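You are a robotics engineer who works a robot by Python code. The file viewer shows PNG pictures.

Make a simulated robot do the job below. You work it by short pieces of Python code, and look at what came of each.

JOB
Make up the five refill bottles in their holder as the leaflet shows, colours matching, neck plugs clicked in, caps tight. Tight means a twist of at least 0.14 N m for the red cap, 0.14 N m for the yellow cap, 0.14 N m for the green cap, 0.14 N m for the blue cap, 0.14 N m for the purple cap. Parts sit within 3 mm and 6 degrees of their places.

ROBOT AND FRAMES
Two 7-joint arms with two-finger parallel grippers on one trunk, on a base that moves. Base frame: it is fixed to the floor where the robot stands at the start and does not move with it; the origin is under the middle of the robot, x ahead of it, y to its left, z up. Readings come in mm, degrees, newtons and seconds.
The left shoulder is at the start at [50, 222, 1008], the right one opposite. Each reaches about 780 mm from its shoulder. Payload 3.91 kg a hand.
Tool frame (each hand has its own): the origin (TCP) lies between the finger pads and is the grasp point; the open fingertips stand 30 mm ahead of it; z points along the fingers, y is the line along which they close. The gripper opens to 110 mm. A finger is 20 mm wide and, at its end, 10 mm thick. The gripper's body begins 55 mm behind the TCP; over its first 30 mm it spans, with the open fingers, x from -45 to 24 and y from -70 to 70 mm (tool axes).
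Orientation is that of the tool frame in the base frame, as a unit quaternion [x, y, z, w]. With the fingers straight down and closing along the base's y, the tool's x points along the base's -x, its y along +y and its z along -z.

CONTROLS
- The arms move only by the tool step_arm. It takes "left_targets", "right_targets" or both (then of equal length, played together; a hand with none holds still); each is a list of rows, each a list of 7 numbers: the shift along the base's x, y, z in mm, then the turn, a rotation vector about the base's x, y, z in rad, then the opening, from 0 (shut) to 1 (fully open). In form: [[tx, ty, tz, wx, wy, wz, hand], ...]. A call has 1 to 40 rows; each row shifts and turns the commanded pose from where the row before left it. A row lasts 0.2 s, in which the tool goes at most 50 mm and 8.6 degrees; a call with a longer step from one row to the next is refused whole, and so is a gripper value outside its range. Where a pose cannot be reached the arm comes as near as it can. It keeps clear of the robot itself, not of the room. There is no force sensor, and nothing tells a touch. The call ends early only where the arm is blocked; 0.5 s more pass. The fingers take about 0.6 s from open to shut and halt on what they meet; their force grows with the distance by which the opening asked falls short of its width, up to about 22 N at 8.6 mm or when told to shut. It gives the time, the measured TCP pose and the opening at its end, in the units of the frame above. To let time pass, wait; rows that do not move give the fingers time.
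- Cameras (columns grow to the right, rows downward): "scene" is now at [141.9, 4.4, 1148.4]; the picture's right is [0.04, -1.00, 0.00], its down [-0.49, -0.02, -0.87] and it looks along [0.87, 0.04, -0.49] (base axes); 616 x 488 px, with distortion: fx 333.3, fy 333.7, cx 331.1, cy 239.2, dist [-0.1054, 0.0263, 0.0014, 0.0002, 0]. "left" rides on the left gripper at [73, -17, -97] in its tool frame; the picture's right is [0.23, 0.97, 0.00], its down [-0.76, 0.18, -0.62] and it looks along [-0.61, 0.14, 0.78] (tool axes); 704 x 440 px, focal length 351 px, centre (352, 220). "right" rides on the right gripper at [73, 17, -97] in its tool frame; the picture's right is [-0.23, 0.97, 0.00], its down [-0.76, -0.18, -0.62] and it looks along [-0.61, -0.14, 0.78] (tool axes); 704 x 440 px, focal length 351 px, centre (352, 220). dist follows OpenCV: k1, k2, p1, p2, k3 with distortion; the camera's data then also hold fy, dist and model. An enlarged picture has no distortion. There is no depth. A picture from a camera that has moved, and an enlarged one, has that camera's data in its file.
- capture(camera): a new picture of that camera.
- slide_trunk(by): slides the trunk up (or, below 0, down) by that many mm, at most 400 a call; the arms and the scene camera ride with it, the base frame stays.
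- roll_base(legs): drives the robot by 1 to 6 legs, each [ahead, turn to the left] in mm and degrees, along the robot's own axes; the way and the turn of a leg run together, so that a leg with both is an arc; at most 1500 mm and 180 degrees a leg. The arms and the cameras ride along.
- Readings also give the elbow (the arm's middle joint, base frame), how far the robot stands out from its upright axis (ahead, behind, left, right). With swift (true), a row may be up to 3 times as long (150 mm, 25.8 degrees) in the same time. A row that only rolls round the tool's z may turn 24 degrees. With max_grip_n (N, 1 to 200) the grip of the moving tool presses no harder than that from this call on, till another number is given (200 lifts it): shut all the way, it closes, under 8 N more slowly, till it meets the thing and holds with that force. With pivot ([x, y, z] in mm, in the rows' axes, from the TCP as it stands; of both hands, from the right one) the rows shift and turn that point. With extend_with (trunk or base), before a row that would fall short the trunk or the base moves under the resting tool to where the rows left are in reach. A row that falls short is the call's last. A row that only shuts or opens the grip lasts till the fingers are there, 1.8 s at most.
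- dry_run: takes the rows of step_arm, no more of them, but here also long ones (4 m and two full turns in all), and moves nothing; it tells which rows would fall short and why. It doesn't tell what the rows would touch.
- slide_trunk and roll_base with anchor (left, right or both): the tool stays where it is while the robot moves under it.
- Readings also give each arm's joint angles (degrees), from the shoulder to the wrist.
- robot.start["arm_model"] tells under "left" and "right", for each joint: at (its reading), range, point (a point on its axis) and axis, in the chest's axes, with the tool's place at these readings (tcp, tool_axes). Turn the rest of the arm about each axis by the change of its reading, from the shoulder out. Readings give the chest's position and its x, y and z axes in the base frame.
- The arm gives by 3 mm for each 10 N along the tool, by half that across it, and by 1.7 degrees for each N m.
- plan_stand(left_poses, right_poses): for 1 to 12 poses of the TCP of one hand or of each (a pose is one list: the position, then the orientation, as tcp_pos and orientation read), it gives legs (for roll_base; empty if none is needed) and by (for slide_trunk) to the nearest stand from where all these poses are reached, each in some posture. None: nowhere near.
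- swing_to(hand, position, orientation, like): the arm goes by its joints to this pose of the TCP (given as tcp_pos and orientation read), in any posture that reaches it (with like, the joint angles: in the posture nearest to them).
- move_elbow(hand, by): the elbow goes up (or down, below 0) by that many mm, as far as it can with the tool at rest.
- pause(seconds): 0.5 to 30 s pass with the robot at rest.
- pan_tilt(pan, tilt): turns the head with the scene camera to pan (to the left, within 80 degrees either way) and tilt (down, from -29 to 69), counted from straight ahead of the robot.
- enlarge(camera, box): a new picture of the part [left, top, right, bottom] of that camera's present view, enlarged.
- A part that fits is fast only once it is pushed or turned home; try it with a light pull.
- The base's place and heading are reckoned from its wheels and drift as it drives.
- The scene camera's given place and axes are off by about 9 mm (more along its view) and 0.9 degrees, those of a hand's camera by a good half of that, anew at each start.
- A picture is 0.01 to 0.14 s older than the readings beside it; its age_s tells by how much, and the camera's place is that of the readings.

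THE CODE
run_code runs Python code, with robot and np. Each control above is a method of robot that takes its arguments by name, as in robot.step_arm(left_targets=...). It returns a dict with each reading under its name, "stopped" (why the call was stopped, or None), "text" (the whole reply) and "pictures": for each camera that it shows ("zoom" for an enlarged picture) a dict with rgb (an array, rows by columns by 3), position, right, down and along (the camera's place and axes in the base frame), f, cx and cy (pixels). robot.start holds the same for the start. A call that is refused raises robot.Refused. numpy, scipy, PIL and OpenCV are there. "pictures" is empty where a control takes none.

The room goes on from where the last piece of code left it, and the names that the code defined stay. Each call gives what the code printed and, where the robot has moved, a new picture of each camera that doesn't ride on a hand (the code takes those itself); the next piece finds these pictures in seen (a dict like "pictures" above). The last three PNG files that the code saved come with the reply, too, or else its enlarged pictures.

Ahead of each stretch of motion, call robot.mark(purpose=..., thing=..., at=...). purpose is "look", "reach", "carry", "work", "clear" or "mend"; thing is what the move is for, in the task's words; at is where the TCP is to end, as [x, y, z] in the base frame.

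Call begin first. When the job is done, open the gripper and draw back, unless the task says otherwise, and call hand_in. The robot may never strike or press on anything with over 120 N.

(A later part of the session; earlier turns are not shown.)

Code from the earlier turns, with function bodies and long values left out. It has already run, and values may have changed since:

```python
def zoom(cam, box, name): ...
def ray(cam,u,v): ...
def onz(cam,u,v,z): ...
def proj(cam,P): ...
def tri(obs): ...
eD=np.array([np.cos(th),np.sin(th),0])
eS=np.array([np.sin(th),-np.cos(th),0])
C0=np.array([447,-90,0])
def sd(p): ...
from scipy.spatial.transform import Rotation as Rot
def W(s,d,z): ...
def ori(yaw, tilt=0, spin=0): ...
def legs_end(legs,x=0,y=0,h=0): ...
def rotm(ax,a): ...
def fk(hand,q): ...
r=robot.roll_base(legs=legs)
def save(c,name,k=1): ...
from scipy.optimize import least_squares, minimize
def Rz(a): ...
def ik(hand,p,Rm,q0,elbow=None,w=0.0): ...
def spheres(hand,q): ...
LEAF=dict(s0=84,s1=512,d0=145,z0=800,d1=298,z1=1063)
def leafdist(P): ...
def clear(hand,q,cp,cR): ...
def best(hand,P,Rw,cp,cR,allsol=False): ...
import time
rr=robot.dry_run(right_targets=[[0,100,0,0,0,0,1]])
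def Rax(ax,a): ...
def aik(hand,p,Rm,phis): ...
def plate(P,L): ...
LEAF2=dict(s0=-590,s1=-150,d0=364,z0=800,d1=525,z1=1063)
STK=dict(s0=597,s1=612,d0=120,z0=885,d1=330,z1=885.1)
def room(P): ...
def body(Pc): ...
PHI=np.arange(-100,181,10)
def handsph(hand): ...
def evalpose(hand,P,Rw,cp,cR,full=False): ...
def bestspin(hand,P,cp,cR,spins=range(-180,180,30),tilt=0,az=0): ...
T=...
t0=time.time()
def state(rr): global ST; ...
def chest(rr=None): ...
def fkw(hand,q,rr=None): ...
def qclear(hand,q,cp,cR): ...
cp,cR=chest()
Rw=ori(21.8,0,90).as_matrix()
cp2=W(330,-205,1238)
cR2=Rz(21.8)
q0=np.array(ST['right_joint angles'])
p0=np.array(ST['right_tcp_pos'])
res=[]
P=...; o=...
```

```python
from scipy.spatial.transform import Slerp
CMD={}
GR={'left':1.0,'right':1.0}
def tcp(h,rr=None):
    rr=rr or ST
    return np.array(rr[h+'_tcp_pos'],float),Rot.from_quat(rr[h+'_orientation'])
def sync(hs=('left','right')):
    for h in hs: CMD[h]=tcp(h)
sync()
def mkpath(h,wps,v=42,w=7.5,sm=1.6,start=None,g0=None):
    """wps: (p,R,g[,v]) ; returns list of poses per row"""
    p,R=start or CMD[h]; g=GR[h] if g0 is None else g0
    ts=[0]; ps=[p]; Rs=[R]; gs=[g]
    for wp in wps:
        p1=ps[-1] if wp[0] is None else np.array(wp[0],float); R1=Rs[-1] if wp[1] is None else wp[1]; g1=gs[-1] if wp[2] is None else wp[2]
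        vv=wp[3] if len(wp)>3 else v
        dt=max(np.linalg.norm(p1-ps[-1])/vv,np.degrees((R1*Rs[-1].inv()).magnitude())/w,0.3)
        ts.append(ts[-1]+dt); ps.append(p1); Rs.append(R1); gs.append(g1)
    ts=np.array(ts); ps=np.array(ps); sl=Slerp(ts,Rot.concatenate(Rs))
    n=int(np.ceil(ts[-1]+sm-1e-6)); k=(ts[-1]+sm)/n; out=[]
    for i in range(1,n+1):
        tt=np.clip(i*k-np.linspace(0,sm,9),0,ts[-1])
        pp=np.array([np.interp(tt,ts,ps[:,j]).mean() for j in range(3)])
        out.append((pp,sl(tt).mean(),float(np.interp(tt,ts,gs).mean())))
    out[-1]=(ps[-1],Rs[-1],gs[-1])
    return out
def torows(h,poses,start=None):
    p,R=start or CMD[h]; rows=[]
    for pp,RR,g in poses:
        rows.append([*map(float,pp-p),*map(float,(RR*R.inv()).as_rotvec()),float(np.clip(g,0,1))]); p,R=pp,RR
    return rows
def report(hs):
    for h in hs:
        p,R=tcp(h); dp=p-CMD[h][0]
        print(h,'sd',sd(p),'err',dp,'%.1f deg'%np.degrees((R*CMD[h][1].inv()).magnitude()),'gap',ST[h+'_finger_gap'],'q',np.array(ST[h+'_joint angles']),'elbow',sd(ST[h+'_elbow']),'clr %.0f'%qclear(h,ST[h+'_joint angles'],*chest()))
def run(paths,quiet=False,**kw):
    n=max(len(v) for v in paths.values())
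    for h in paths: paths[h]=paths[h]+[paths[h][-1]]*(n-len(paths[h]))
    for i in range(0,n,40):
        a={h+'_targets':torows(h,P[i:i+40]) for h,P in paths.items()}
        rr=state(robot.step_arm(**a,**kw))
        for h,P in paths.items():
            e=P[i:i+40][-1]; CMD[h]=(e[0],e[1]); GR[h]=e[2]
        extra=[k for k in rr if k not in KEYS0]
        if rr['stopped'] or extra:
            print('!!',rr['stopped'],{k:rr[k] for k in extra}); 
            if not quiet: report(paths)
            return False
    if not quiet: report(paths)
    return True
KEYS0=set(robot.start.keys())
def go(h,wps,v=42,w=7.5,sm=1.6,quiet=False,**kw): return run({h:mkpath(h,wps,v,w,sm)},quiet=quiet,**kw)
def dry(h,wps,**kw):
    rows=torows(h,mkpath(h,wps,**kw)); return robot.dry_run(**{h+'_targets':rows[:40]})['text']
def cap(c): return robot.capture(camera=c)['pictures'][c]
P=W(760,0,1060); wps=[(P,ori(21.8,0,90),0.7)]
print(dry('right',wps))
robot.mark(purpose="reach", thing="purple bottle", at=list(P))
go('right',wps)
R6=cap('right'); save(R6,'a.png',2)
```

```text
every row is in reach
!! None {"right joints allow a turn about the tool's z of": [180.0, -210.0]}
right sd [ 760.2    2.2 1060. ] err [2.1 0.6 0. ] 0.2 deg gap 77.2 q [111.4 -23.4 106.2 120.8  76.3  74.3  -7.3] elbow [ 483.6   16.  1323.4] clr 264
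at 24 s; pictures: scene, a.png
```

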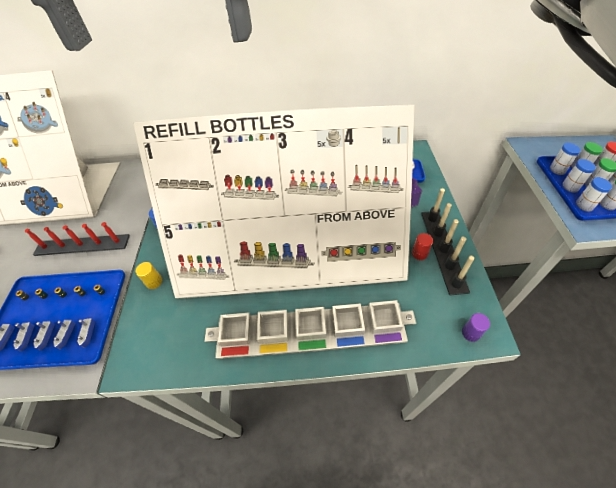

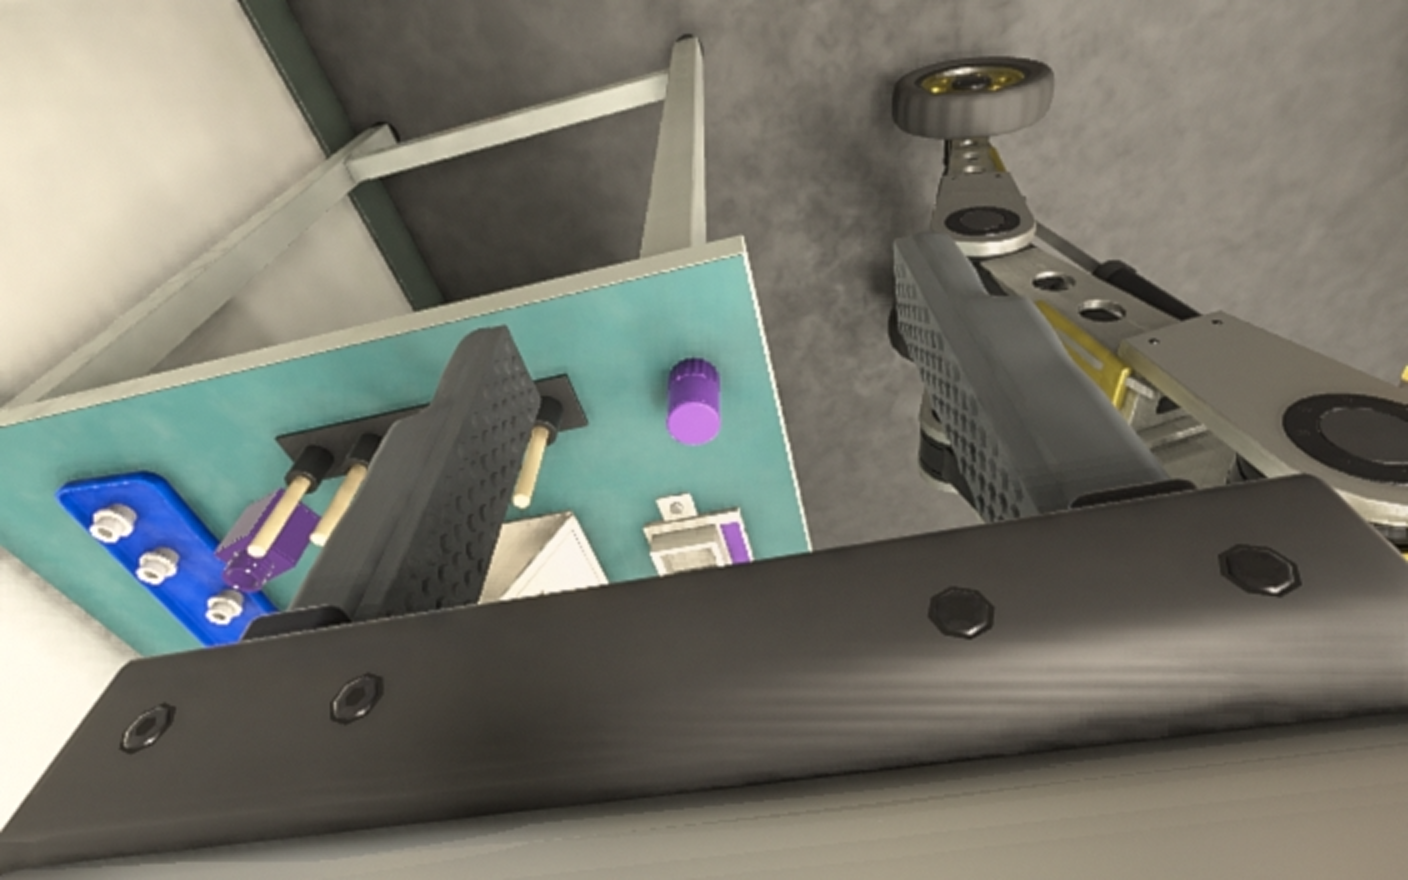

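```python
KEYS0|={"right joints allow a turn about the tool's z of","left joints allow a turn about the tool's z of"}
cp,cR=chest(); X=ST['robot x, y, heading']; print(X,cp)
def rob(P): return cR.T@(np.array(P)-np.array([cp[0],cp[1],0]))
for z in (100,125):
    print(z,'hub',rob(onz(R6,486,39,z)),'front',rob(onz(R6,447,42,z)),'rear',rob(onz(R6,527,36,z)))
for z in (400,500,600,700):
    print(z,'joint1',rob(onz(R6,491,110,z)),'joint2',rob(onz(R6,685,216,z)))
print('cam',rob(R6['position']))
for n,p in dict(p5=(53,264),p4=(76,286),p3=(110,307)).items(): print(n,sd(onz(R6,*p,820)))
print('purple neck',sd(onz(R6,121,288,862)))
print('corner',sd(onz(R6,372,126,800)))
Zf=zoom('right',[20,210,200,330],'a.png')
Zg=zoom('right',[420,10,704,280],'b.png')
```

```text
[305.6, -505.4, 17.0] [ 307.6 -506.2 1227.3]
100 hub [ -21.2 -207.9  100. ] front [  84.1 -215.8  100. ] rear [-130.9 -199.4  100. ]
125 hub [ -13.3 -214.2  125. ] front [  89.5 -221.9  125. ] rear [-120.4 -205.8  125. ]
400 joint1 [  49.2 -135.7  400. ] joint2 [-507.5  246.8  400. ]
500 joint1 [  83.8 -180.1  500. ] joint2 [-399.4  151.8  500. ]
600 joint1 [ 118.4 -224.6  600. ] joint2 [-291.2   56.8  600. ]
700 joint1 [ 153.1 -269.1  700. ] joint2 [-183.   -38.2  700. ]
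cam [ 311.3 -472.4 1157. ]
p5 [586.1 463.2 820. ]
p4 [539.8 464.6 820. ]
p3 [486.  448.2 820. ]
purple neck [559.8 352.  862. ]
corner [673.7   1.1 800. ]
at 24 s; pictures: a.png, b.png
```

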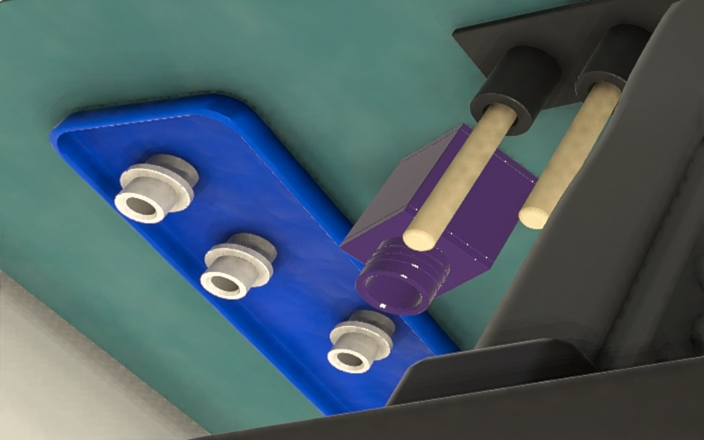

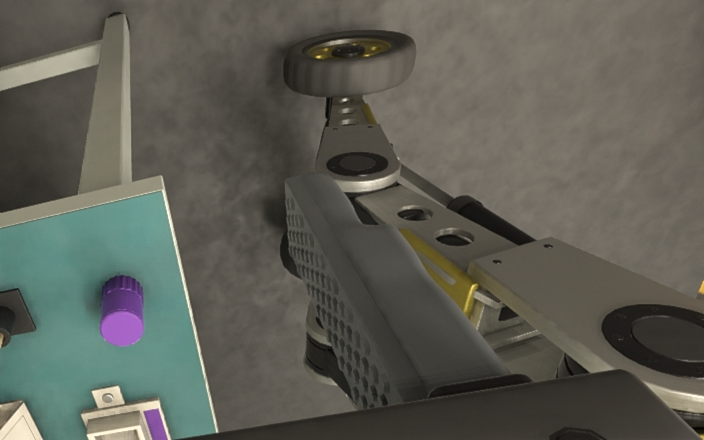

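```python
def probe(fw,lat,dh,by):
    X=ST['robot x, y, heading']; cp,cR=chest()
    c2=cp+cR@np.array([fw,lat,by]); R2=Rz(dh)@cR; args={}
    for h in ('left','right'):
        L=[]
        for q in ([90,0,0,18,0,0,0],[0,90,0,18,0,0,0],[-55,20,0,18,0,0,0],[165,10,0,18,0,0,0],[0,15,0,18,0,0,0],[-60,60,0,18,0,0,0],[90,45,0,18,0,0,0]):
            p,Rm,_,_=fk(h,q); L.append(list(map(float,c2+R2@p))+list(map(float,Rot.from_matrix(R2@Rm).as_quat())))
        args[h+'_poses']=L
    rr=robot.plan_stand(**args); lg=rr.get('legs')
    if lg is None: return None,sd(c2)
    e=legs_end(lg,*X); return (np.round(cR.T@(np.array([e[0]-X[0],e[1]-X[1],0])))[:2].tolist(),round(e[2]-X[2]),rr['by']),sd(c2)
t0=time.time()
for a in [(0,0,0,0),(75,0,0,0),(150,0,0,0),(150,0,0,-100),(150,0,0,-200),(150,0,0,-300),(75,0,-30,0),(75,0,-45,0),(75,0,-60,0),(75,0,-75,0),(75,0,45,0),(75,0,60,0)]:
    print(a,probe(*a),round(time.time()-t0,1))
```

```text
(0, 0, 0, 0) (None, array([ 334.7, -284. , 1227.3])) 0.3
(75, 0, 0, 0) (None, array([ 340.9, -209.3, 1227.3])) 0.5
(150, 0, 0, 0) (None, array([ 347.2, -134.5, 1227.3])) 0.7
(150, 0, 0, -100) (None, array([ 347.2, -134.5, 1127.3])) 1.0
(150, 0, 0, -200) (None, array([ 347.2, -134.5, 1027.3])) 1.3
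(150, 0, 0, -300) (None, array([ 347.2, -134.5,  927.3])) 1.6
(75, 0, -30, 0) (None, array([ 340.9, -209.3, 1227.3])) 1.8
(75, 0, -45, 0) (None, array([ 340.9, -209.3, 1227.3])) 2.1
(75, 0, -60, 0) (None, array([ 340.9, -209.3, 1227.3])) 2.3
(75, 0, -75, 0) (None, array([ 340.9, -209.3, 1227.3])) 2.6
(75, 0, 45, 0) (None, array([ 340.9, -209.3, 1227.3])) 2.8
(75, 0, 60, 0) (None, array([ 340.9, -209.3, 1227.3])) 3.0
at 24 s; pictures: scene
```

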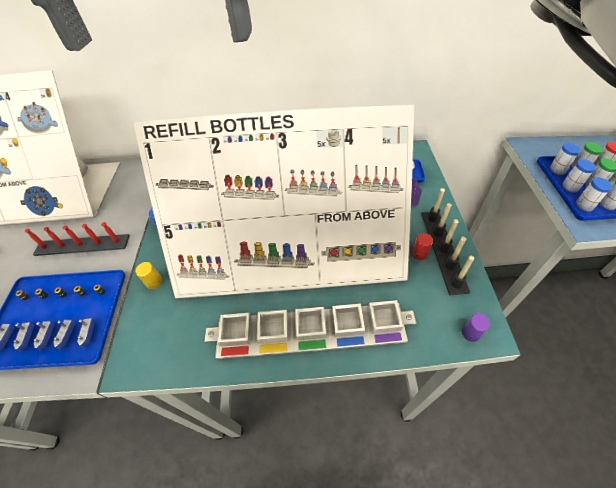

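```python
def probe(fw,lat,dh,by,QS):
    X=ST['robot x, y, heading']; cp,cR=chest()
    c2=cp+cR@np.array([fw,lat,by]); R2=Rz(dh)@cR; args={}
    for h in ('left','right'):
        L=[]
        for q in QS:
            p,Rm,_,_=fk(h,q); L.append(list(map(float,c2+R2@p))+list(map(float,Rot.from_matrix(R2@Rm).as_quat())))
        args[h+'_poses']=L
    rr=robot.plan_stand(**args); lg=rr.get('legs')
    if lg is None: return None,sd(c2)
    e=legs_end(lg,*X); return (np.round(cR.T@(np.array([e[0]-X[0],e[1]-X[1],0])))[:2].tolist(),round(e[2]-X[2]),rr['by']),sd(c2)
for e4 in (20,35):
  for q in ([80,10,0,e4,0,0,0],[10,80,0,e4,0,0,0],[-50,30,0,e4,0,0,0],[150,20,0,e4,0,0,0],[0,25,0,e4,0,0,0],[-50,60,0,e4,0,0,0],[80,45,0,e4,0,0,0]):
    print(q,probe(0,0,0,0,[q])[0])
```

```text
[80, 10, 0, 20, 0, 0, 0] ([75.0, -0.0], 0, 0.0)
[10, 80, 0, 20, 0, 0, 0] None
[-50, 30, 0, 20, 0, 0, 0] ([0.0, 0.0], 0, -200.0)
[150, 20, 0, 20, 0, 0, 0] None
[0, 25, 0, 20, 0, 0, 0] ([0.0, 0.0], 0, -200.0)
[-50, 60, 0, 20, 0, 0, 0] ([-150.0, 0.0], 0, -300.0)
[80, 45, 0, 20, 0, 0, 0] ([75.0, -0.0], 0, 0.0)
[80, 10, 0, 35, 0, 0, 0] ([75.0, -0.0], 0, 0.0)
[10, 80, 0, 35, 0, 0, 0] ([75.0, -0.0], 0, -100.0)
[-50, 30, 0, 35, 0, 0, 0] ([0.0, 0.0], 0, -200.0)
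[150, 20, 0, 35, 0, 0, 0] None
[0, 25, 0, 35, 0, 0, 0] ([0.0, 0.0], 0, -200.0)
[-50, 60, 0, 35, 0, 0, 0] ([-75.0, 0.0], 0, -300.0)
[80, 45, 0, 35, 0, 0, 0] ([75.0, -0.0], 0, 0.0)
at 24 s; pictures: scene
```

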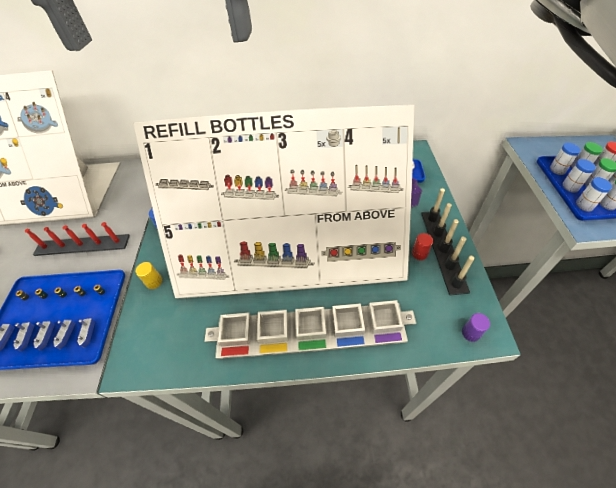

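```python
for e4 in (45,55,65,75):
    QS=[[90-e4/2,10,0,e4,0,0,0],[-e4/2,85,0,e4,0,0,0],[-30-e4/2,40,0,e4,0,0,0],[150-e4/2,20,0,e4,0,0,0],[-e4/2+10,25,0,e4,0,0,0]]
    print(e4,[probe(0,0,0,0,[q])[0] for q in QS],probe(0,0,0,0,QS)[0])
```

```text
45 [([75.0, -0.0], 0, 0.0), ([75.0, -0.0], 0, -100.0), ([0.0, 0.0], 0, -200.0), ([75.0, -0.0], 0, 0.0), ([0.0, 0.0], 0, -100.0)] None
55 [([75.0, -0.0], 0, 0.0), ([75.0, -0.0], 0, -100.0), ([0.0, 0.0], 0, -100.0), ([75.0, -0.0], 0, 0.0), ([0.0, 0.0], 0, -100.0)] ([0.0, 0.0], 0, 0.0)
65 [([75.0, -0.0], 0, 0.0), ([75.0, -0.0], 0, -100.0), ([0.0, 0.0], 0, -100.0), ([75.0, -0.0], 0, 0.0), ([0.0, 0.0], 0, -100.0)] ([75.0, -0.0], 0, 0.0)
75 [([75.0, -0.0], 0, 0.0), ([0.0, 0.0], 0, -100.0), ([0.0, 0.0], 0, -100.0), ([75.0, -0.0], 0, 0.0), ([0.0, 0.0], 0, -100.0)] ([75.0, -0.0], 0, 0.0)
at 24 s; pictures: scene
```

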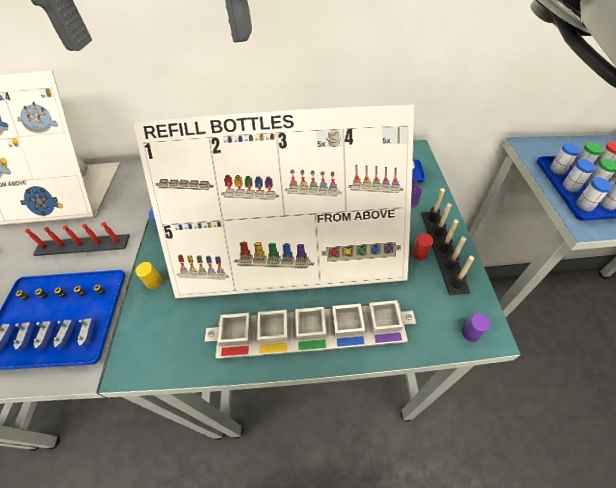

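```python
e4=55
QS=[[90-e4/2,10,0,e4,0,0,0],[-e4/2,85,0,e4,0,0,0],[-30-e4/2,40,0,e4,0,0,0],[150-e4/2,20,0,e4,0,0,0],[-e4/2+10,25,0,e4,0,0,0]]
t0=time.time()
for fw in (0,75,150):
  for by in (0,-100,-200,-300):
    o=[]
    for dh in (-90,-75,-60,-45,-30,-15,0,15,30,45,60,75,90):
        a,s_=probe(fw,0,dh,by,QS)
        o.append(' . ' if a is None else (' Y ' if (a[0]==[fw,0] and a[1]==dh and a[2]==by) else ' ? '))
    print(fw,str(by).ljust(5),''.join(o),s_,round(time.time()-t0))
```

```text
0 0      Y  .  Y  .  Y  Y  Y  Y  Y  .  Y  .  Y  [ 334.7 -284.  1227.3] 3
0 -100   Y  .  Y  .  Y  Y  Y  Y  Y  .  Y  .  Y  [ 334.7 -284.  1127.3] 7
0 -200   Y  .  Y  .  Y  Y  Y  Y  Y  .  Y  .  Y  [ 334.7 -284.  1027.3] 10
0 -300   Y  .  Y  .  Y  Y  Y  Y  Y  .  Y  .  Y  [ 334.7 -284.   927.3] 13
75 0      Y  .  .  .  .  Y  Y  Y  Y  .  .  .  Y  [ 340.9 -209.3 1227.3] 16
75 -100   Y  .  Y  .  Y  Y  Y  Y  Y  .  Y  .  Y  [ 340.9 -209.3 1127.3] 20
75 -200   Y  .  Y  .  Y  Y  Y  Y  Y  .  Y  .  Y  [ 340.9 -209.3 1027.3] 23
75 -300   Y  .  Y  .  Y  Y  Y  Y  Y  .  Y  .  Y  [ 340.9 -209.3  927.3] 26
150 0      .  .  .  .  .  .  .  .  .  .  .  .  .  [ 347.2 -134.5 1227.3] 30
150 -100   .  .  .  .  .  .  .  .  .  .  .  .  .  [ 347.2 -134.5 1127.3] 33
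150 -200   .  .  .  .  .  .  .  .  .  .  .  .  .  [ 347.2 -134.5 1027.3] 36
150 -300   .  .  .  .  .  .  Y  .  .  .  .  .  .  [ 347.2 -134.5  927.3] 40
at 24 s; pictures: scene
```

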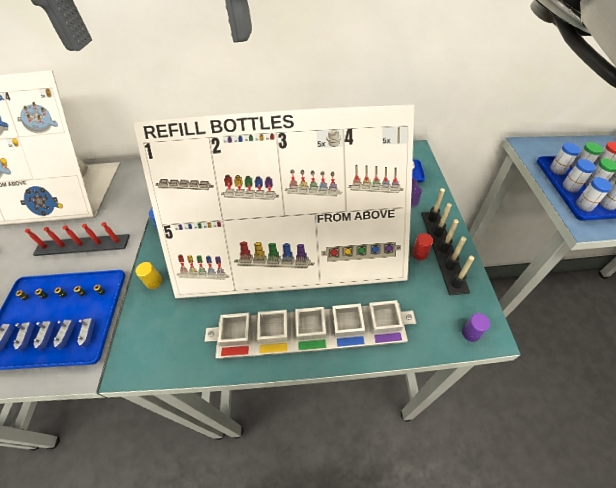

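```python
HP={'h%d'%i:(205+62.5*i,80,880) for i in range(5)}
TL={'red':(95,490,845),'green':(112,412,845),'blue':(210,450,845),'yel':(310,400,845),'gcap':(269,518,845),'bcap':(27,316,845),'ycap':(35,185,845),**HP}
TR={'p0':(390,440,830),'p2':(486,448,830),'p4':(586,455,830),'purple':(560,345,845),'gcap':(269,518,845),'st0':(603,140,900),'st4':(603,310,900),'rcap':(552,210,845),'pcap':(603,40,845),**HP}
def scan(hand,TT,stands):
    print(' '*24,[k.ljust(4)[:4] for k in TT])
    for s0,d0,hd,cz in stands:
        cp_=W(s0,d0,cz); cR_=Rz(21.8+hd); o=[]
        for n,p in TT.items():
            b=bestspin(hand,W(*p),cp_,cR_,spins=range(-180,180,45)); o.append('  - ' if b is None else '%4d'%b[0])
        print(hand[0],str((s0,d0,hd,cz)).ljust(22),o)
scan('left',TL,[(s0,d0,hd,cz) for (d0,cz) in ((-230,1238),(-205,1127)) for s0 in (130,180,230) for hd in (-45,-60,-75)])
scan('right',TR,[(s0,d0,hd,cz) for (d0,cz) in ((-230,1238),(-205,1127)) for s0 in (430,480,530) for hd in (35,50,65)])
```

```text
['red ', 'gree', 'blue', 'yel ', 'gcap', 'bcap', 'ycap', 'h0  ', 'h1  ', 'h2  ', 'h3  ', 'h4  ']
l (130, -230, -45, 1238) ['  36', '  31', '  19', '   0', '  - ', '  19', '   9', '  84', '  91', '  91', '  85', '  69']
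l (130, -230, -60, 1238) ['  58', '  37', '  39', '  23', '  - ', '  19', '   9', '  33', '  84', '  91', '  91', '  91']
l (130, -230, -75, 1238) ['  66', '  46', '  59', '  32', '  38', '  19', '   9', '  - ', '  31', '  81', '  88', '  91']
l (180, -230, -45, 1238) ['  36', '  28', '  29', '  14', '  - ', '  19', '   9', '  56', '  91', '  91', '  91', '  82']
l (180, -230, -60, 1238) ['  53', '  43', '  40', '  28', '  - ', '  19', '   9', '  - ', '  47', '  85', '  91', '  91']
l (180, -230, -75, 1238) ['  62', '  46', '  66', '  36', '  54', '  19', '   9', '  - ', '  - ', '  45', '  82', '  90']
l (230, -230, -45, 1238) ['  31', '  26', '  33', '  18', '  - ', '  19', '   9', '  12', '  69', '  91', '  91', '  90']
l (230, -230, -60, 1238) ['  46', '  43', '  41', '  29', '  35', '  19', '   9', '  - ', '  - ', '  60', '  87', '  91']
l (230, -230, -75, 1238) ['  55', '  45', '  67', '  38', '  54', '  19', '   9', '  - ', '  - ', '  - ', '  59', '  84']
l (130, -205, -45, 1127) ['  60', '  36', '  21', '   1', '  - ', '  19', '  - ', '   9', '  91', '  91', '  77', '  67']
l (130, -205, -60, 1127) ['  65', '  39', '  51', '  29', '  21', '  19', '  - ', '  - ', '  - ', '  89', '  91', '  91']
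l (130, -205, -75, 1127) ['  67', '  41', '  60', '  34', '  54', '  19', '  - ', '  - ', '  - ', '   8', '  62', '  90']
l (180, -205, -45, 1127) ['  52', '  34', '  27', '   9', '  -4', '  19', '  - ', '  - ', '  28', '  91', '  88', '  74']
l (180, -205, -60, 1127) ['  62', '  39', '  55', '  31', '  37', '  19', '  - ', '  - ', '  - ', '  26', '  90', '  91']
l (180, -205, -75, 1127) ['  69', '  41', '  62', '  34', '  54', '  19', '   9', '  - ', '  - ', '  - ', '  28', '  70']
l (230, -205, -45, 1127) ['  52', '  33', '  41', '  21', '   9', '  19', '   9', '  - ', '  - ', '  47', '  91', '  85']
l (230, -205, -60, 1127) ['  64', '  39', '  57', '  32', '  54', '  19', '   9', '  - ', '  - ', '  - ', '  46', '  91']
l (230, -205, -75, 1127) ['  67', '  42', '  62', '  33', '  54', '  19', '   9', '  - ', '  - ', '  - ', '  - ', '  48']
                         ['p0  ', 'p2  ', 'p4  ', 'purp', 'gcap', 'st0 ', 'st4 ', 'rcap', 'pcap', 'h0  ', 'h1  ', 'h2  ', 'h3  ', 'h4  ']
r (430, -230, 35, 1238)  [' -12', '  10', '  68', '  26', '  - ', '  54', '  49', '   4', '  14', '  77', '  88', '  91', '  79', '  60']
r (430, -230, 50, 1238)  ['  25', '  33', '  68', '  26', '  - ', '  24', '  49', '   4', '   9', '  91', '  91', '  89', '  43', '  - ']
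r (430, -230, 65, 1238)  ['  31', '  44', '  68', '  26', '  - ', '  40', '  49', '   4', '  40', '  90', '  83', '  36', '  - ', '  - ']
r (480, -230, 35, 1238)  ['  - ', '   5', '  68', '  26', '  - ', '  55', '  49', '   4', '  16', '  61', '  77', '  91', '  91', '  80']
r (480, -230, 50, 1238)  ['  18', '  35', '  68', '  26', '  - ', '   8', '  49', '   4', '  - ', '  89', '  91', '  91', '  85', '  31']
r (480, -230, 65, 1238)  ['  31', '  40', '  68', '  26', '  - ', '  - ', '  49', '   4', '  - ', '  91', '  89', '  81', '  23', '  - ']
r (530, -230, 35, 1238)  ['  - ', '  - ', '  68', '  26', '  - ', '  59', '  49', '   4', '  36', '  43', '  66', '  84', '  91', '  91']
r (530, -230, 50, 1238)  ['   4', '  35', '  68', '  26', '  - ', '  11', '  49', '   4', '  - ', '  79', '  91', '  91', '  91', '  78']
r (530, -230, 65, 1238)  ['  32', '  46', '  68', '  26', '  - ', '  - ', '  49', '   4', '  - ', '  91', '  91', '  87', '  79', '  11']
r (430, -205, 35, 1127)  ['  -1', '  36', '  68', '  26', '  - ', '  - ', '  49', '   4', '  - ', '  72', '  81', '  91', '  19', '  - ']
r (430, -205, 50, 1127)  ['  34', '  41', '  68', '  26', '  - ', '  - ', '  49', '   4', '  - ', '  91', '  91', '  14', '  - ', '  - ']
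r (430, -205, 65, 1127)  ['  48', '  51', '  68', '  26', '  26', '  - ', '  49', '   4', '  - ', '  88', '  13', '  - ', '  - ', '  - ']
r (480, -205, 35, 1127)  ['  -4', '  43', '  68', '  26', '  - ', '  - ', '  49', '   4', '  - ', '  58', '  73', '  84', '  84', '  - ']
r (480, -205, 50, 1127)  ['  18', '  52', '  68', '  26', '  - ', '  - ', '  49', '   4', '  - ', '  84', '  91', '  91', '  - ', '  - ']
r (480, -205, 65, 1127)  ['  44', '  50', '  68', '  26', '  10', '  - ', '  49', '  - ', '  - ', '  91', '  88', '  - ', '  - ', '  - ']
r (530, -205, 35, 1127)  [' -24', '  46', '  68', '  26', '  - ', '  - ', '  49', '   4', '  - ', '  47', '  62', '  78', '  87', '  74']
r (530, -205, 50, 1127)  ['  14', '  61', '  68', '  26', '  - ', '  - ', '  49', '   4', '  - ', '  73', '  87', '  91', '  73', '  - ']
r (530, -205, 65, 1127)  ['  40', '  60', '  68', '  26', '  - ', '  - ', '  49', '  - ', '  - ', '  91', '  91', '  74', '  - ', '  - ']
at 24 s; pictures: none, as the robot has not moved
```

```python
def listsol(hand,p,stand,sp=0,tilt=0,az=0,cmin=5,step=1):
    s0,d0,hd,cz=stand; cp_=W(s0,d0,cz); cR_=Rz(21.8+hd)
    o=evalpose(hand,W(*p),ori(21.8+az,tilt,sp).as_matrix(),cp_,cR_,full=True)
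    print(hand,p,'spin',sp)
    if o is None: print('   none'); return
    for q,ph,c,el in list(zip(o['q'],o['phi'],o['c'],o['el']))[::step]:
        if c>=cmin and q[5]<0: print('   ',int(ph),np.round(q),round(c),np.round(sd(cR_@el+cp_)))
A=(125,-230,-60,1238); B=(540,-230,58,1238)
for p in [(95,490,845),(210,450,845),(310,400,845),(210,450,1150),(205,80,880),(455,80,880)]: listsol('left',p,A,sp=-90)
for p in [(390,440,830),(586,455,830),(450,440,1130),(205,80,880),(455,80,880)]: listsol('right',p,B,sp=90)
```

```text
[ 279.  171. 1317.]
    -70 [ 111.    6.   97.   72. -113.  -88. -106.] 79 [ 271.  168. 1342.]
    -60 [ 117.    7.  105.   72. -121.  -83. -103.] 80 [ 258.  167. 1366.]
    -50 [ 122.    9.  112.   72. -130.  -78. -100.] 82 [ 242.  167. 1388.]
    -40 [ 128.   11.  120.   72. -139.  -74.  -95.] 86 [ 223.  169. 1407.]
    -30 [ 133.   14.  127.   72. -149.  -70.  -90.] 90 [ 201.  173. 1422.]
    -20 [ 137.   18.  134.   72. -159.  -67.  -84.] 42 [ 176.  179. 1433.]
    80 [ 143.   70. -142.   72.  105.  -94.  -36.] 38 [ -12.  267. 1317.]
    90 [ 128.   74. -120.   72.   97.  -99.  -35.] 90 [ -12.  273. 1290.]
    100 [ 107.   76.  -91.   72.   89. -105.  -34.] 77 [  -8.  277. 1264.]
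    110 [  84.   75.  -62.   72.   81. -111.  -35.] 29 [  -0.  280. 1238.]
    20 [-29. 143. -20.  72. 159. -67. -59.] 34 [  75.  212. 1433.]
    30 [-27. 137. -13.  72. 149. -70. -53.] 78 [  53.  222. 1422.]
    40 [-25. 132.  -6.  72. 139. -74. -48.] 90 [  33.  232. 1407.]
    50 [-25. 126.   2.  72. 130. -78. -44.] 90 [  16.  242. 1388.]
    60 [-26. 120.  11.  72. 121. -83. -40.] 90 [   2.  251. 1366.]
    70 [-30. 115.  22.  72. 113. -88. -38.] 90 [  -7.  259. 1342.]
    80 [-37. 110.  38.  72. 105. -94. -36.] 90 [ -12.  267. 1317.]
    90 [-52. 106.  60.  72.  97. -99. -35.] 90 [ -12.  273. 1290.]
left (205, 80, 880) spin -90
    70 [  85.   62. -133.  139.   49.  -63.   58.] 39 [  59.  285. 1212.]
    80 [  67.   67. -113.  139.   49.  -70.   51.] 39 [  26.  278. 1179.]
    90 [ 42.  69. -86. 139.  48. -77.  45.] 39 [  -4.  265. 1146.]
    100 [ 19.  66. -61. 139.  45. -84.  38.] 39 [ -29.  244. 1113.]
    110 [  3.  60. -42. 139.  43. -91.  31.] 39 [ -49.  217. 1080.]
    120 [ -7.  53. -30. 139.  39. -97.  24.] 39 [ -63.  185. 1050.]
    130 [ -13.   45.  -22.  139.   34. -103.   16.] 39 [ -71.  148. 1022.]
    140 [ -17.   36.  -15.  139.   29. -108.    8.] 39 [-73. 108. 999.]
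    150 [ -19.   27.  -10.  139.   23. -112.   -1.] 24 [-69.  66. 979.]
left (455, 80, 880) spin -90
    40 [ 103.   10. -145.   90.  110.  -39.   34.] 18 [ 289.  169. 1289.]
    50 [  98.   16. -137.   90.  101.  -46.   37.] 63 [ 274.  190. 1266.]
    60 [  93.   20. -128.   90.   93.  -53.   38.] 63 [ 260.  206. 1241.]
    70 [  87.   24. -118.   90.   86.  -61.   38.] 63 [ 245.  218. 1213.]
    80 [  80.   27. -108.   90.   80.  -68.   37.] 63 [ 231.  223. 1183.]
    90 [ 72.  28. -97.  90.  74. -75.  35.] 58 [ 218.  223. 1152.]
    100 [ 64.  29. -86.  90.  67. -81.  33.] 41 [ 206.  218. 1121.]
    110 [ 56.  27. -75.  90.  60. -88.  29.] 35 [ 196.  206. 1090.]
    120 [ 49.  25. -65.  90.  53. -94.  26.] 35 [ 188.  190. 1062.]
    130 [ 42.  22. -55.  90.  46. -99.  21.] 41 [ 182.  169. 1037.]
    140 [  37.   17.  -46.   90.   38. -104.   15.] 51 [ 179.  143. 1015.]
    150 [  32.   12.  -38.   90.   29. -108.    9.] 55 [178. 115. 997.]
    160 [  28.    6.  -30.   90.   20. -111.    2.] 31 [180.  84. 984.]
    170 [  25.   -0.  -23.   90.   10. -113.   -5.] 16 [184.  51. 976.]
    180 [  22.   -7.  -16.   90.    0. -114.  -13.] 11 [190.  18. 973.]
right (390, 440, 830) spin 90
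    40 [  83.   46. -139.   47.  129.  -50.  -44.] 21 [ 544.  272. 1197.]
    50 [  79.   49. -126.   47.  118.  -53.  -41.] 18 [ 557.  273. 1185.]
    60 [  73.   51. -113.   47.  108.  -57.  -39.] 13 [ 569.  272. 1172.]
right (586, 455, 830) spin 90
    -60 [  82.   27.  131.   64. -101.  -53. -122.] 17 [ 480.  246. 1189.]
    -50 [  86.   31.  138.   64. -111.  -48. -120.] 28 [ 493.  255. 1207.]
    -40 [  90.   35.  144.   64. -122.  -43. -116.] 22 [ 510.  263. 1222.]
    40 [  90.   74. -144.   64.  122.  -43.  -56.] 20 [ 686.  274. 1222.]
    50 [  75.   77. -121.   64.  111.  -48.  -53.] 52 [ 703.  268. 1207.]
    60 [ 50.  79. -89.  64. 101. -53. -51.] 52 [ 717.  261. 1189.]
    70 [ 26.  77. -57.  64.  93. -59. -50.] 52 [ 728.  253. 1169.]
    80 [ 12.  74. -34.  64.  84. -64. -51.] 52 [ 734.  243. 1148.]
    90 [  5.  69. -19.  64.  76. -69. -52.] 52 [ 737.  233. 1127.]
    100 [  2.  64.  -7.  64.  68. -74. -53.] 52 [ 736.  223. 1105.]
    110 [  1.  59.   2.  64.  60. -79. -56.] 52 [ 730.  213. 1084.]
    120 [  2.  54.   9.  64.  52. -84. -59.] 52 [ 721.  204. 1065.]
    130 [  4.  48.  17.  64.  44. -88. -62.] 52 [ 707.  194. 1047.]
    140 [  7.  44.  23.  64.  36. -91. -66.] 52 [ 691.  186. 1031.]
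    150 [ 10.  39.  30.  64.  27. -94. -71.] 52 [ 672.  179. 1019.]
    160 [ 13.  35.  36.  64.  18. -96. -76.] 52 [ 651.  174. 1010.]
    170 [ 17.  31.  43.  64.   9. -97. -81.] 49 [ 628.  170. 1004.]
    180 [ 21.  27.  49.  64.   0. -97. -86.] 34 [ 604.  167. 1002.]
right (450, 440, 1130) spin 90
    -100 [  92.    2.   76.   74.  -88. -104. -108.] 74 [ 380.  168. 1252.]
    -90 [  98.    1.   84.   74.  -96.  -98. -108.] 72 [ 380.  163. 1280.]
    -80 [ 104.    1.   92.   74. -104.  -92. -107.] 71 [ 384.  159. 1307.]
    -70 [ 110.    2.  100.   74. -112.  -86. -105.] 72 [ 392.  158. 1334.]
    -60 [ 115.    3.  108.   74. -120.  -80. -103.] 73 [ 404.  158. 1359.]
    -50 [ 121.    5.  115.   74. -129.  -75.  -99.] 76 [ 421.  160. 1382.]
    -40 [ 126.    8.  123.   74. -138.  -71.  -95.] 80 [ 441.  163. 1401.]
    -30 [ 131.   12.  130.   74. -148.  -67.  -89.] 86 [ 463.  168. 1417.]
    -20 [ 135.   16.  137.   74. -158.  -64.  -84.] 48 [ 488.  175. 1429.]
    80 [ 133.   70. -134.   74.  104.  -92.  -33.] 100 [ 681.  267. 1307.]
    90 [ 117.   73. -111.   74.   96.  -98.  -32.] 100 [ 682.  273. 1280.]
    100 [  97.   74.  -83.   74.   88. -104.  -32.] 90 [ 678.  276. 1252.]
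    110 [  78.   72.  -57.   74.   80. -110.  -32.] 42 [ 670.  278. 1226.]
    20 [-32. 144. -16.  74. 158. -64. -57.] 26 [ 591.  213. 1429.]
    30 [-30. 138.  -9.  74. 148. -67. -51.] 72 [ 614.  223. 1417.]
    40 [-29. 132.  -1.  74. 138. -71. -45.] 100 [ 635.  234. 1401.]
    50 [-30. 126.   7.  74. 129. -75. -41.] 100 [ 652.  244. 1382.]
    60 [-32. 120.  17.  74. 120. -80. -37.] 100 [ 666.  253. 1359.]
    70 [-37. 115.  29.  74. 112. -86. -35.] 100 [ 676.  261. 1334.]
    80 [-47. 110.  46.  74. 104. -92. -33.] 100 [ 681.  267. 1307.]
    90 [-63. 107.  69.  74.  96. -98. -32.] 28 [ 682.  273. 1280.]
right (205, 80, 880) spin 90
    40 [ 102.    7. -144.   87.  113.  -40.   31.] 25 [ 380.  162. 1284.]
    50 [  98.   12. -136.   87.  103.  -47.   34.] 63 [ 394.  183. 1263.]
    60 [  92.   17. -127.   87.   95.  -54.   35.] 63 [ 407.  199. 1238.]
    70 [  86.   20. -118.   87.   88.  -61.   36.] 63 [ 421.  210. 1211.]
    80 [  80.   23. -108.   87.   81.  -68.   35.] 63 [ 434.  215. 1182.]
    90 [ 73.  25. -98.  87.  74. -75.  33.] 63 [ 447.  215. 1152.]
    100 [ 65.  25. -87.  87.  68. -81.  31.] 48 [ 458.  210. 1122.]
    110 [ 58.  24. -77.  87.  61. -87.  28.] 42 [ 467.  199. 1093.]
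    120 [ 51.  22. -67.  87.  54. -93.  24.] 42 [ 475.  183. 1065.]
    130 [ 44.  19. -57.  87.  46. -99.  20.] 48 [ 480.  163. 1040.]
    140 [  39.   15.  -48.   87.   38. -103.   14.] 58 [ 483.  138. 1019.]
    150 [  34.   10.  -40.   87.   29. -107.    8.] 63 [ 484.  111. 1002.]
    160 [  30.    4.  -32.   87.   20. -110.    2.] 40 [482.  81. 989.]
    170 [  27.   -2.  -24.   87.   10. -112.   -6.] 26 [478.  50. 981.]
    180 [  25.   -8.  -17.   87.    0. -112.  -13.] 21 [472.  18. 979.]
right (455, 80, 880) spin 90
    60 [  97.   51. -145.  137.   52.  -55.   64.] 15 [ 569.  279. 1245.]
    70 [  86.   58. -133.  137.   52.  -63.   57.] 54 [ 603.  282. 1214.]
    80 [  71.   63. -115.  137.   51.  -70.   51.] 54 [ 635.  277. 1181.]
    90 [ 50.  66. -92. 137.  50. -77.  45.] 54 [ 663.  265. 1147.]
    100 [ 29.  64. -69. 137.  47. -84.  38.] 54 [ 688.  246. 1112.]
    110 [ 12.  59. -50. 137.  44. -91.  32.] 54 [ 707.  220. 1079.]
    120 [  1.  53. -37. 137.  40. -97.  25.] 54 [ 721.  189. 1048.]
    130 [  -7.   45.  -27.  137.   36. -103.   17.] 54 [ 730.  153. 1020.]
    140 [ -12.   36.  -20.  137.   30. -108.    9.] 53 [732. 114. 996.]
    150 [ -15.   28.  -14.  137.   24. -113.    0.] 19 [728.  72. 976.]
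at 24 s; pictures: none, as the robot has not moved
```

```python
def where():
    X=ST['robot x, y, heading']; q=sd([X[0],X[1],0]); cp,cR=chest(); print('robot s,d %.0f %.0f rel heading %.1f chest'%(q[0],q[1],X[2]-21.8),sd(cp)); return q[0],q[1],X[2]-21.8
def drive(legs,**kw):
    rr=state(robot.roll_base(legs=legs,**kw)); sync()
    print('stopped',rr['stopped'],{k:rr[k] for k in rr if k not in KEYS0}); return where()
robot.mark(purpose="reach", thing="bottles behind the leaflet (drive to the left stand)", at=list(W(310,20,1269)))
drive([[0,-85.2],[-285,0],[0,33]])
rr=state(robot.pan_tilt(pan=45,tilt=50))
S7=cap('scene'); L7=cap('left'); save(L7,'a.png',2)
```

```text
stopped None {}
robot s,d 57 -276 rel heading -59.1 chest [  57.7 -278.3 1227.4]
at 35 s; pictures: scene, a.png
```

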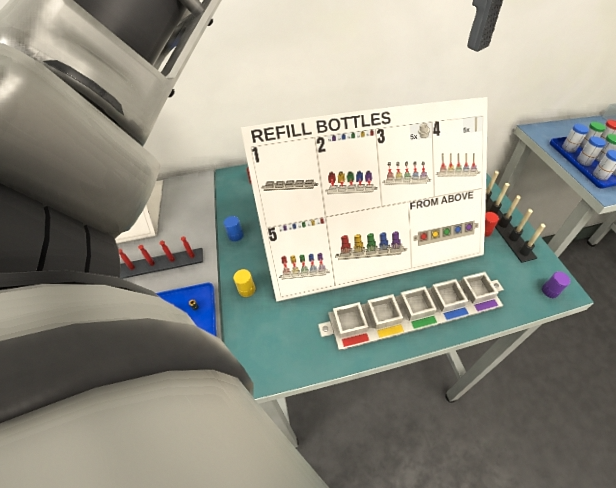

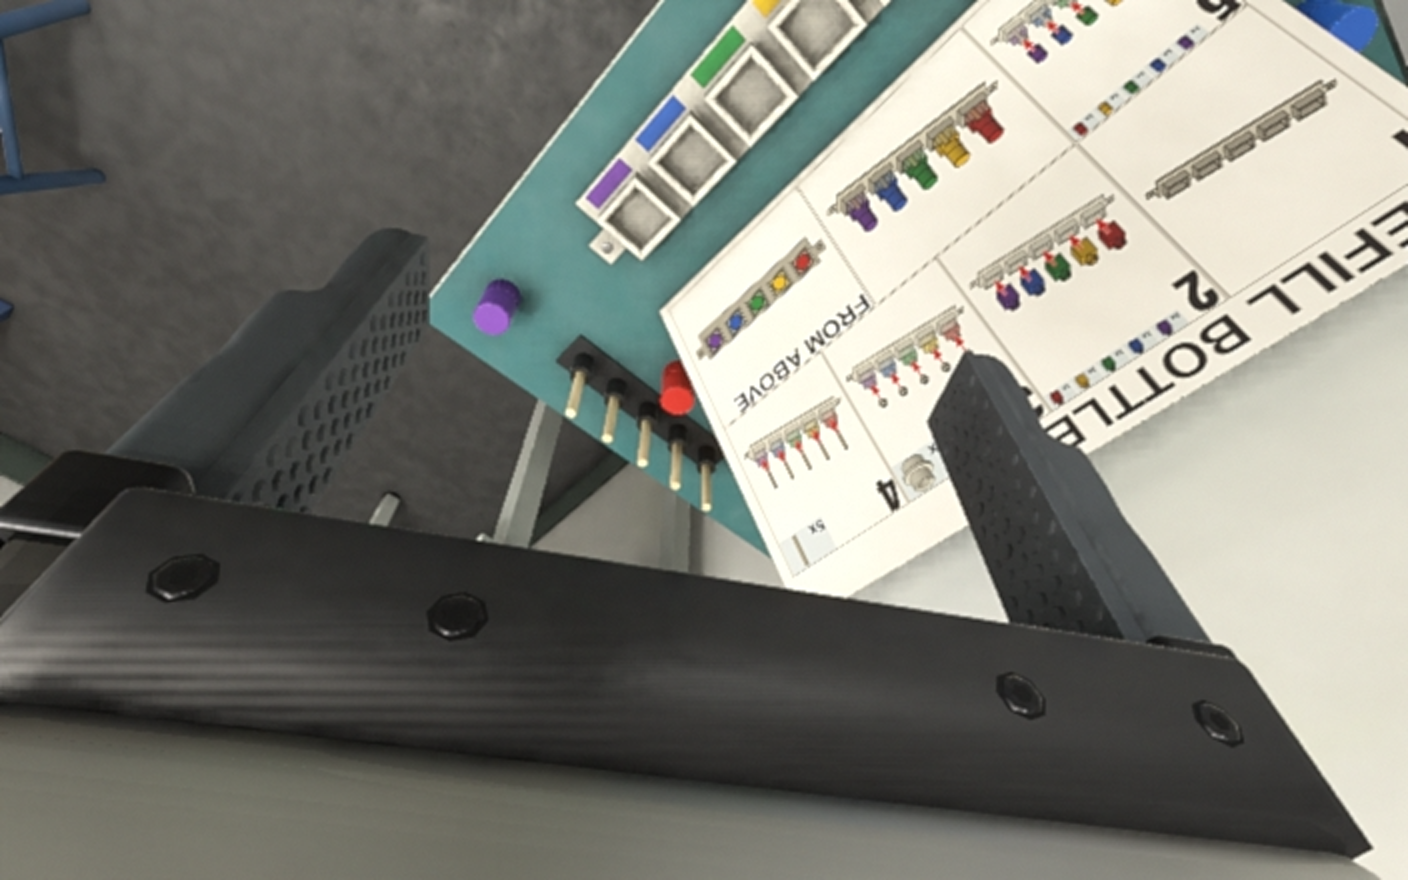

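```python
for n,p in dict(cL=(255,400),cR=(593,303),scL=(326,328),scR=(496,285),lfL=(277,300),lfR=(484,258)).items(): print(n,sd(onz(S7,*p,800)))
for n,p in dict(cR=(215,148),scR=(303,123.5),lfR=(330,155)).items(): print('L',n,sd(onz(L7,*p,800)))
print('leg',sd(onz(S7,450,402,0)))
P=W(140,330,1190); wps=[(P,ori(21.8,0,-10),0.7)]
print(dry('left',wps))
robot.mark(purpose="reach", thing="red bottle", at=list(P))
go('left',wps)
L8=cap('left'); save(L8,'a.png',2)
```

```text
cL [ 34.  -20.5 800. ]
cR [669.1 -16.6 800. ]
scL [166.9  68.7 800. ]
scR [503.   70.3 800. ]
lfL [ 93.3 143.6 800. ]
lfR [514.1 134.2 800. ]
L cR [649.2  -1.1 800. ]
L scR [505.   82.6 800. ]
L lfR [517.7 155.1 800. ]
leg [629.1  16.1   0. ]
every row is in reach
left sd [ 139.4  327.8 1191.8] err [-2.3 -0.3  1.8] 0.1 deg gap 77.2 q [ 120.3   79.1  -96.2   89.3  -84.2  113.7 -119.6] elbow [-103.4  223.4 1264.8] clr 177
at 38 s; pictures: scene, a.png
```

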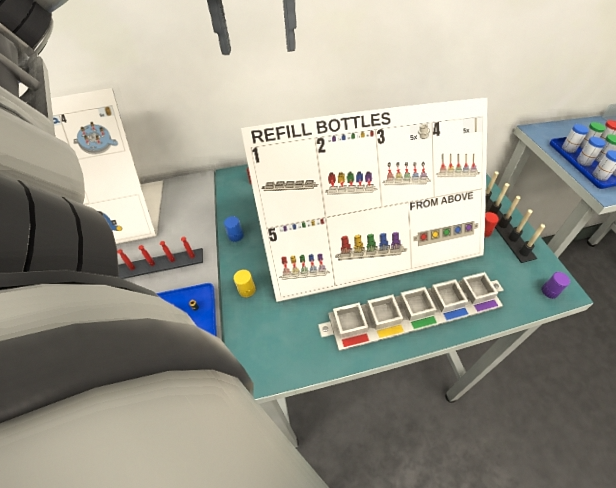

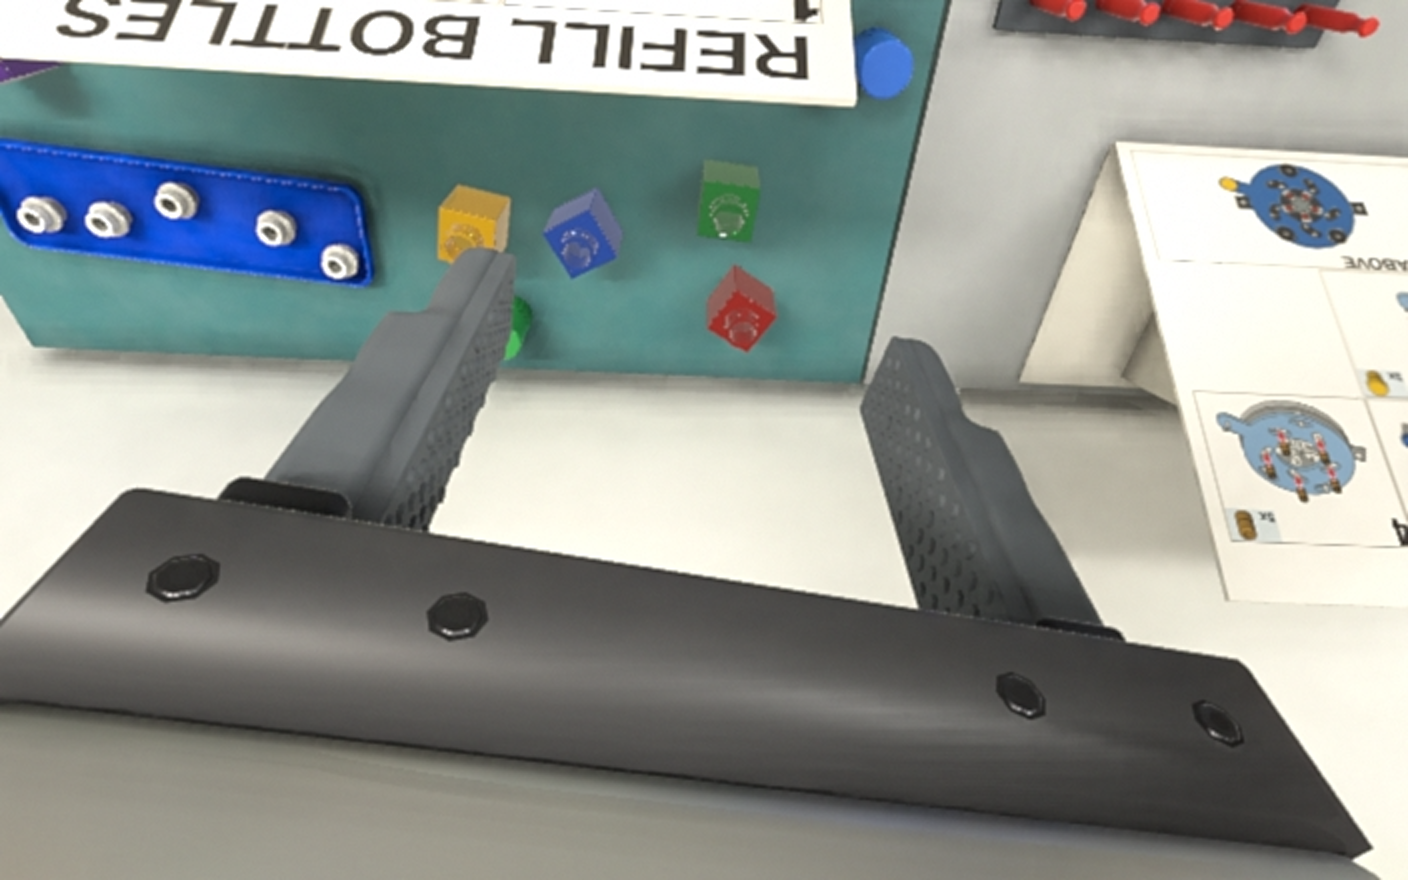

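```python
Z8a=zoom('left',[335,70,405,185],'a.png')
Z8b=zoom('left',[205,80,325,185],'b.png')
Z8c=zoom('left',[0,60,195,150],'c.png')
for n,p in dict(red=(371,167),green=(365,112),blue=(288,127),yellow=(229,123)).items(): print(n,sd(onz(L8,*p,862)))
for n,p in dict(p0=(167,132),p1=(135,114),p2=(84,100),p3=(50,110),p4=(16,108)).items(): print(n,sd(onz(L8,*p,822)))
print('bcap',sd(onz(L8,444,34,847)),'backL',sd(onz(L8,432,191,800)),'backR',sd(onz(L8,16,173,800)),'leafTL',sd(onz(L8,428,53,1062)))
print('leaf2 TR',sd(onz(L8,613,300,1062)),'BR',sd(onz(L8,558,71,800)))
print(sd(tri([(L8,428,53),(S7,241.5,127)])[0]))
```

```text
red [103.9 497.  862. ]
green [118.3 419.  862. ]
blue [215.9 444.1 862. ]
yellow [290.9 442.8 862. ]
p0 [394.8 478.7 822. ]
p1 [431.5 454.3 822. ]
p2 [493.4 438.3 822. ]
p3 [545.4 454.8 822. ]
p4 [590.2 454.5 822. ]
bcap [ 34.7 329.2 847. ] backL [ -8.1 572.5 800. ] backR [668.7 573.9 800. ] leafTL [  95.1  303.  1062. ]
leaf2 TR [-136.9  523.7 1062. ] BR [-138.7  373.1  800. ]
[  93.3  304.2 1057.1]
at 38 s; pictures: a.png, b.png, c.png
```

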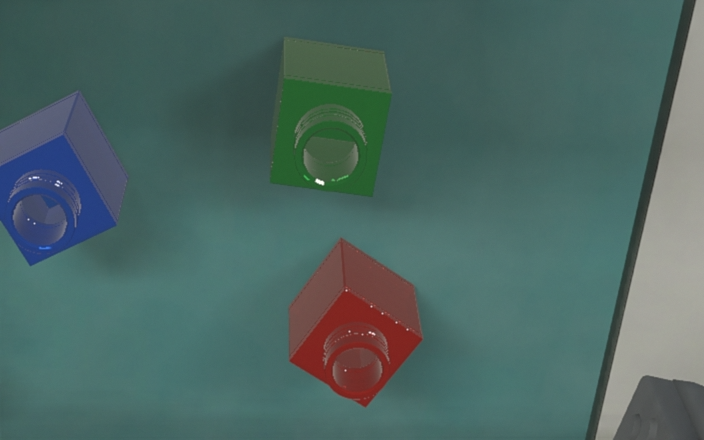

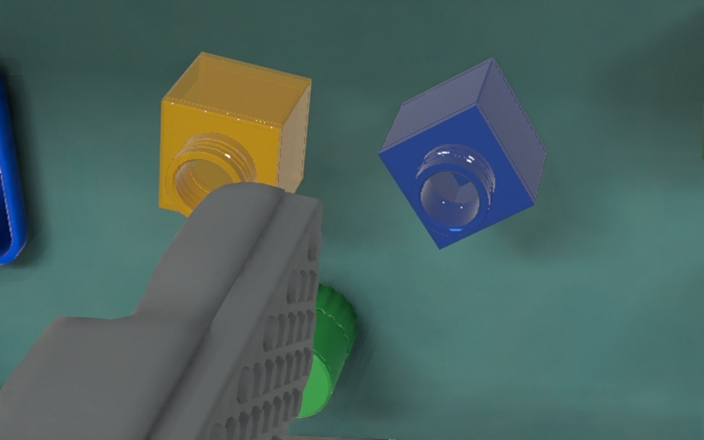

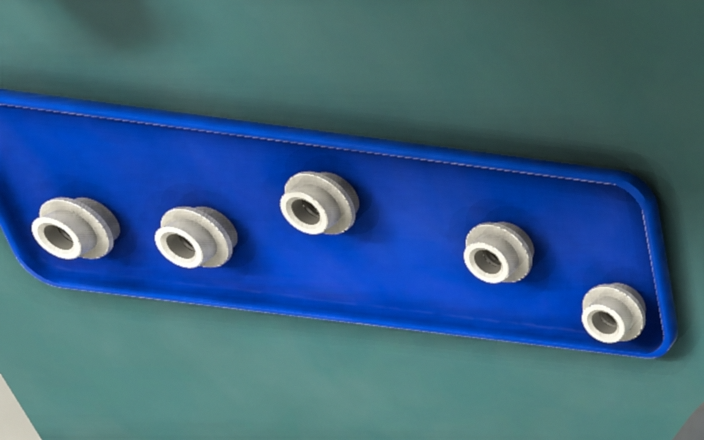

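```python
obsB={'green':(Z8a,[(283,79),(391,92),(374,196),(270,183)],[(285,38),(385,51),None,None]),
'red':(Z8a,[(346,290),(423,338),(366,407),(289,358)],[(342,239),(416,287),None,(290,309)]),
'blue':(Z8b,[(478,104),(533,205),(440,249),(379,153)],[(493,57),(547,153),None,(402,103)]),
'yellow':(Z8b,[(162,99),(279,126),None,(159,208)],[(202,52),(311,78),(303,180),None])}
def boxc(x,y,yaw,a,b,z):
    c,s=np.cos(yaw),np.sin(yaw); L=np.array([[1,1],[1,-1],[-1,-1],[-1,1]])*[a/2,b/2]
    return np.c_[x+L[:,0]*c-L[:,1]*s,y+L[:,0]*s+L[:,1]*c,np.full(4,z)]
BOT={}
for n,(cam,top,bot) in obsB.items():
    def f(v):
        e=[]
        for pts,z in ((top,v[5]),(bot,800)):
            pr=proj(cam,boxc(*v[:5],z))
            for p,q in zip(pts,pr):
                if p is not None: e+=list(q-p)
        return e
    c=onz(cam,*np.mean([p for p in top if p],0),845); bs=None
    for y0 in (0,1.57,3.14,4.7):
        s_=least_squares(f,[c[0],c[1],y0,36,36,845])
        if bs is None or s_.cost<bs.cost: bs=s_
    v=bs.x; BOT[n]=v; print(n,sd([v[0],v[1],v[5]]),'yaw rel %.1f'%((np.degrees(v[2])-21.8+45)%90-45),v[3:5],'rms %.1f'%np.sqrt(2*bs.cost/len(bs.fun)))
LEAF.update(s0=90,s1=518,d0=150,d1=305); LEAF2.update(s1=-135,d0=370,d1=525)
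```

```text
green [118.7 418.8 843.2] yaw rel -4.1 [-36.1 -36.2] rms 0.7
red [102.6 499.  841.9] yaw rel -31.5 [35.9 36.1] rms 0.9
blue [215.7 446.3 843.1] yaw rel 28.2 [35.7 36.1] rms 0.7
yellow [290.9 446.6 843.8] yaw rel -11.1 [36.7 35.8] rms 0.7
at 38 s; pictures: none, as the robot has not moved
```

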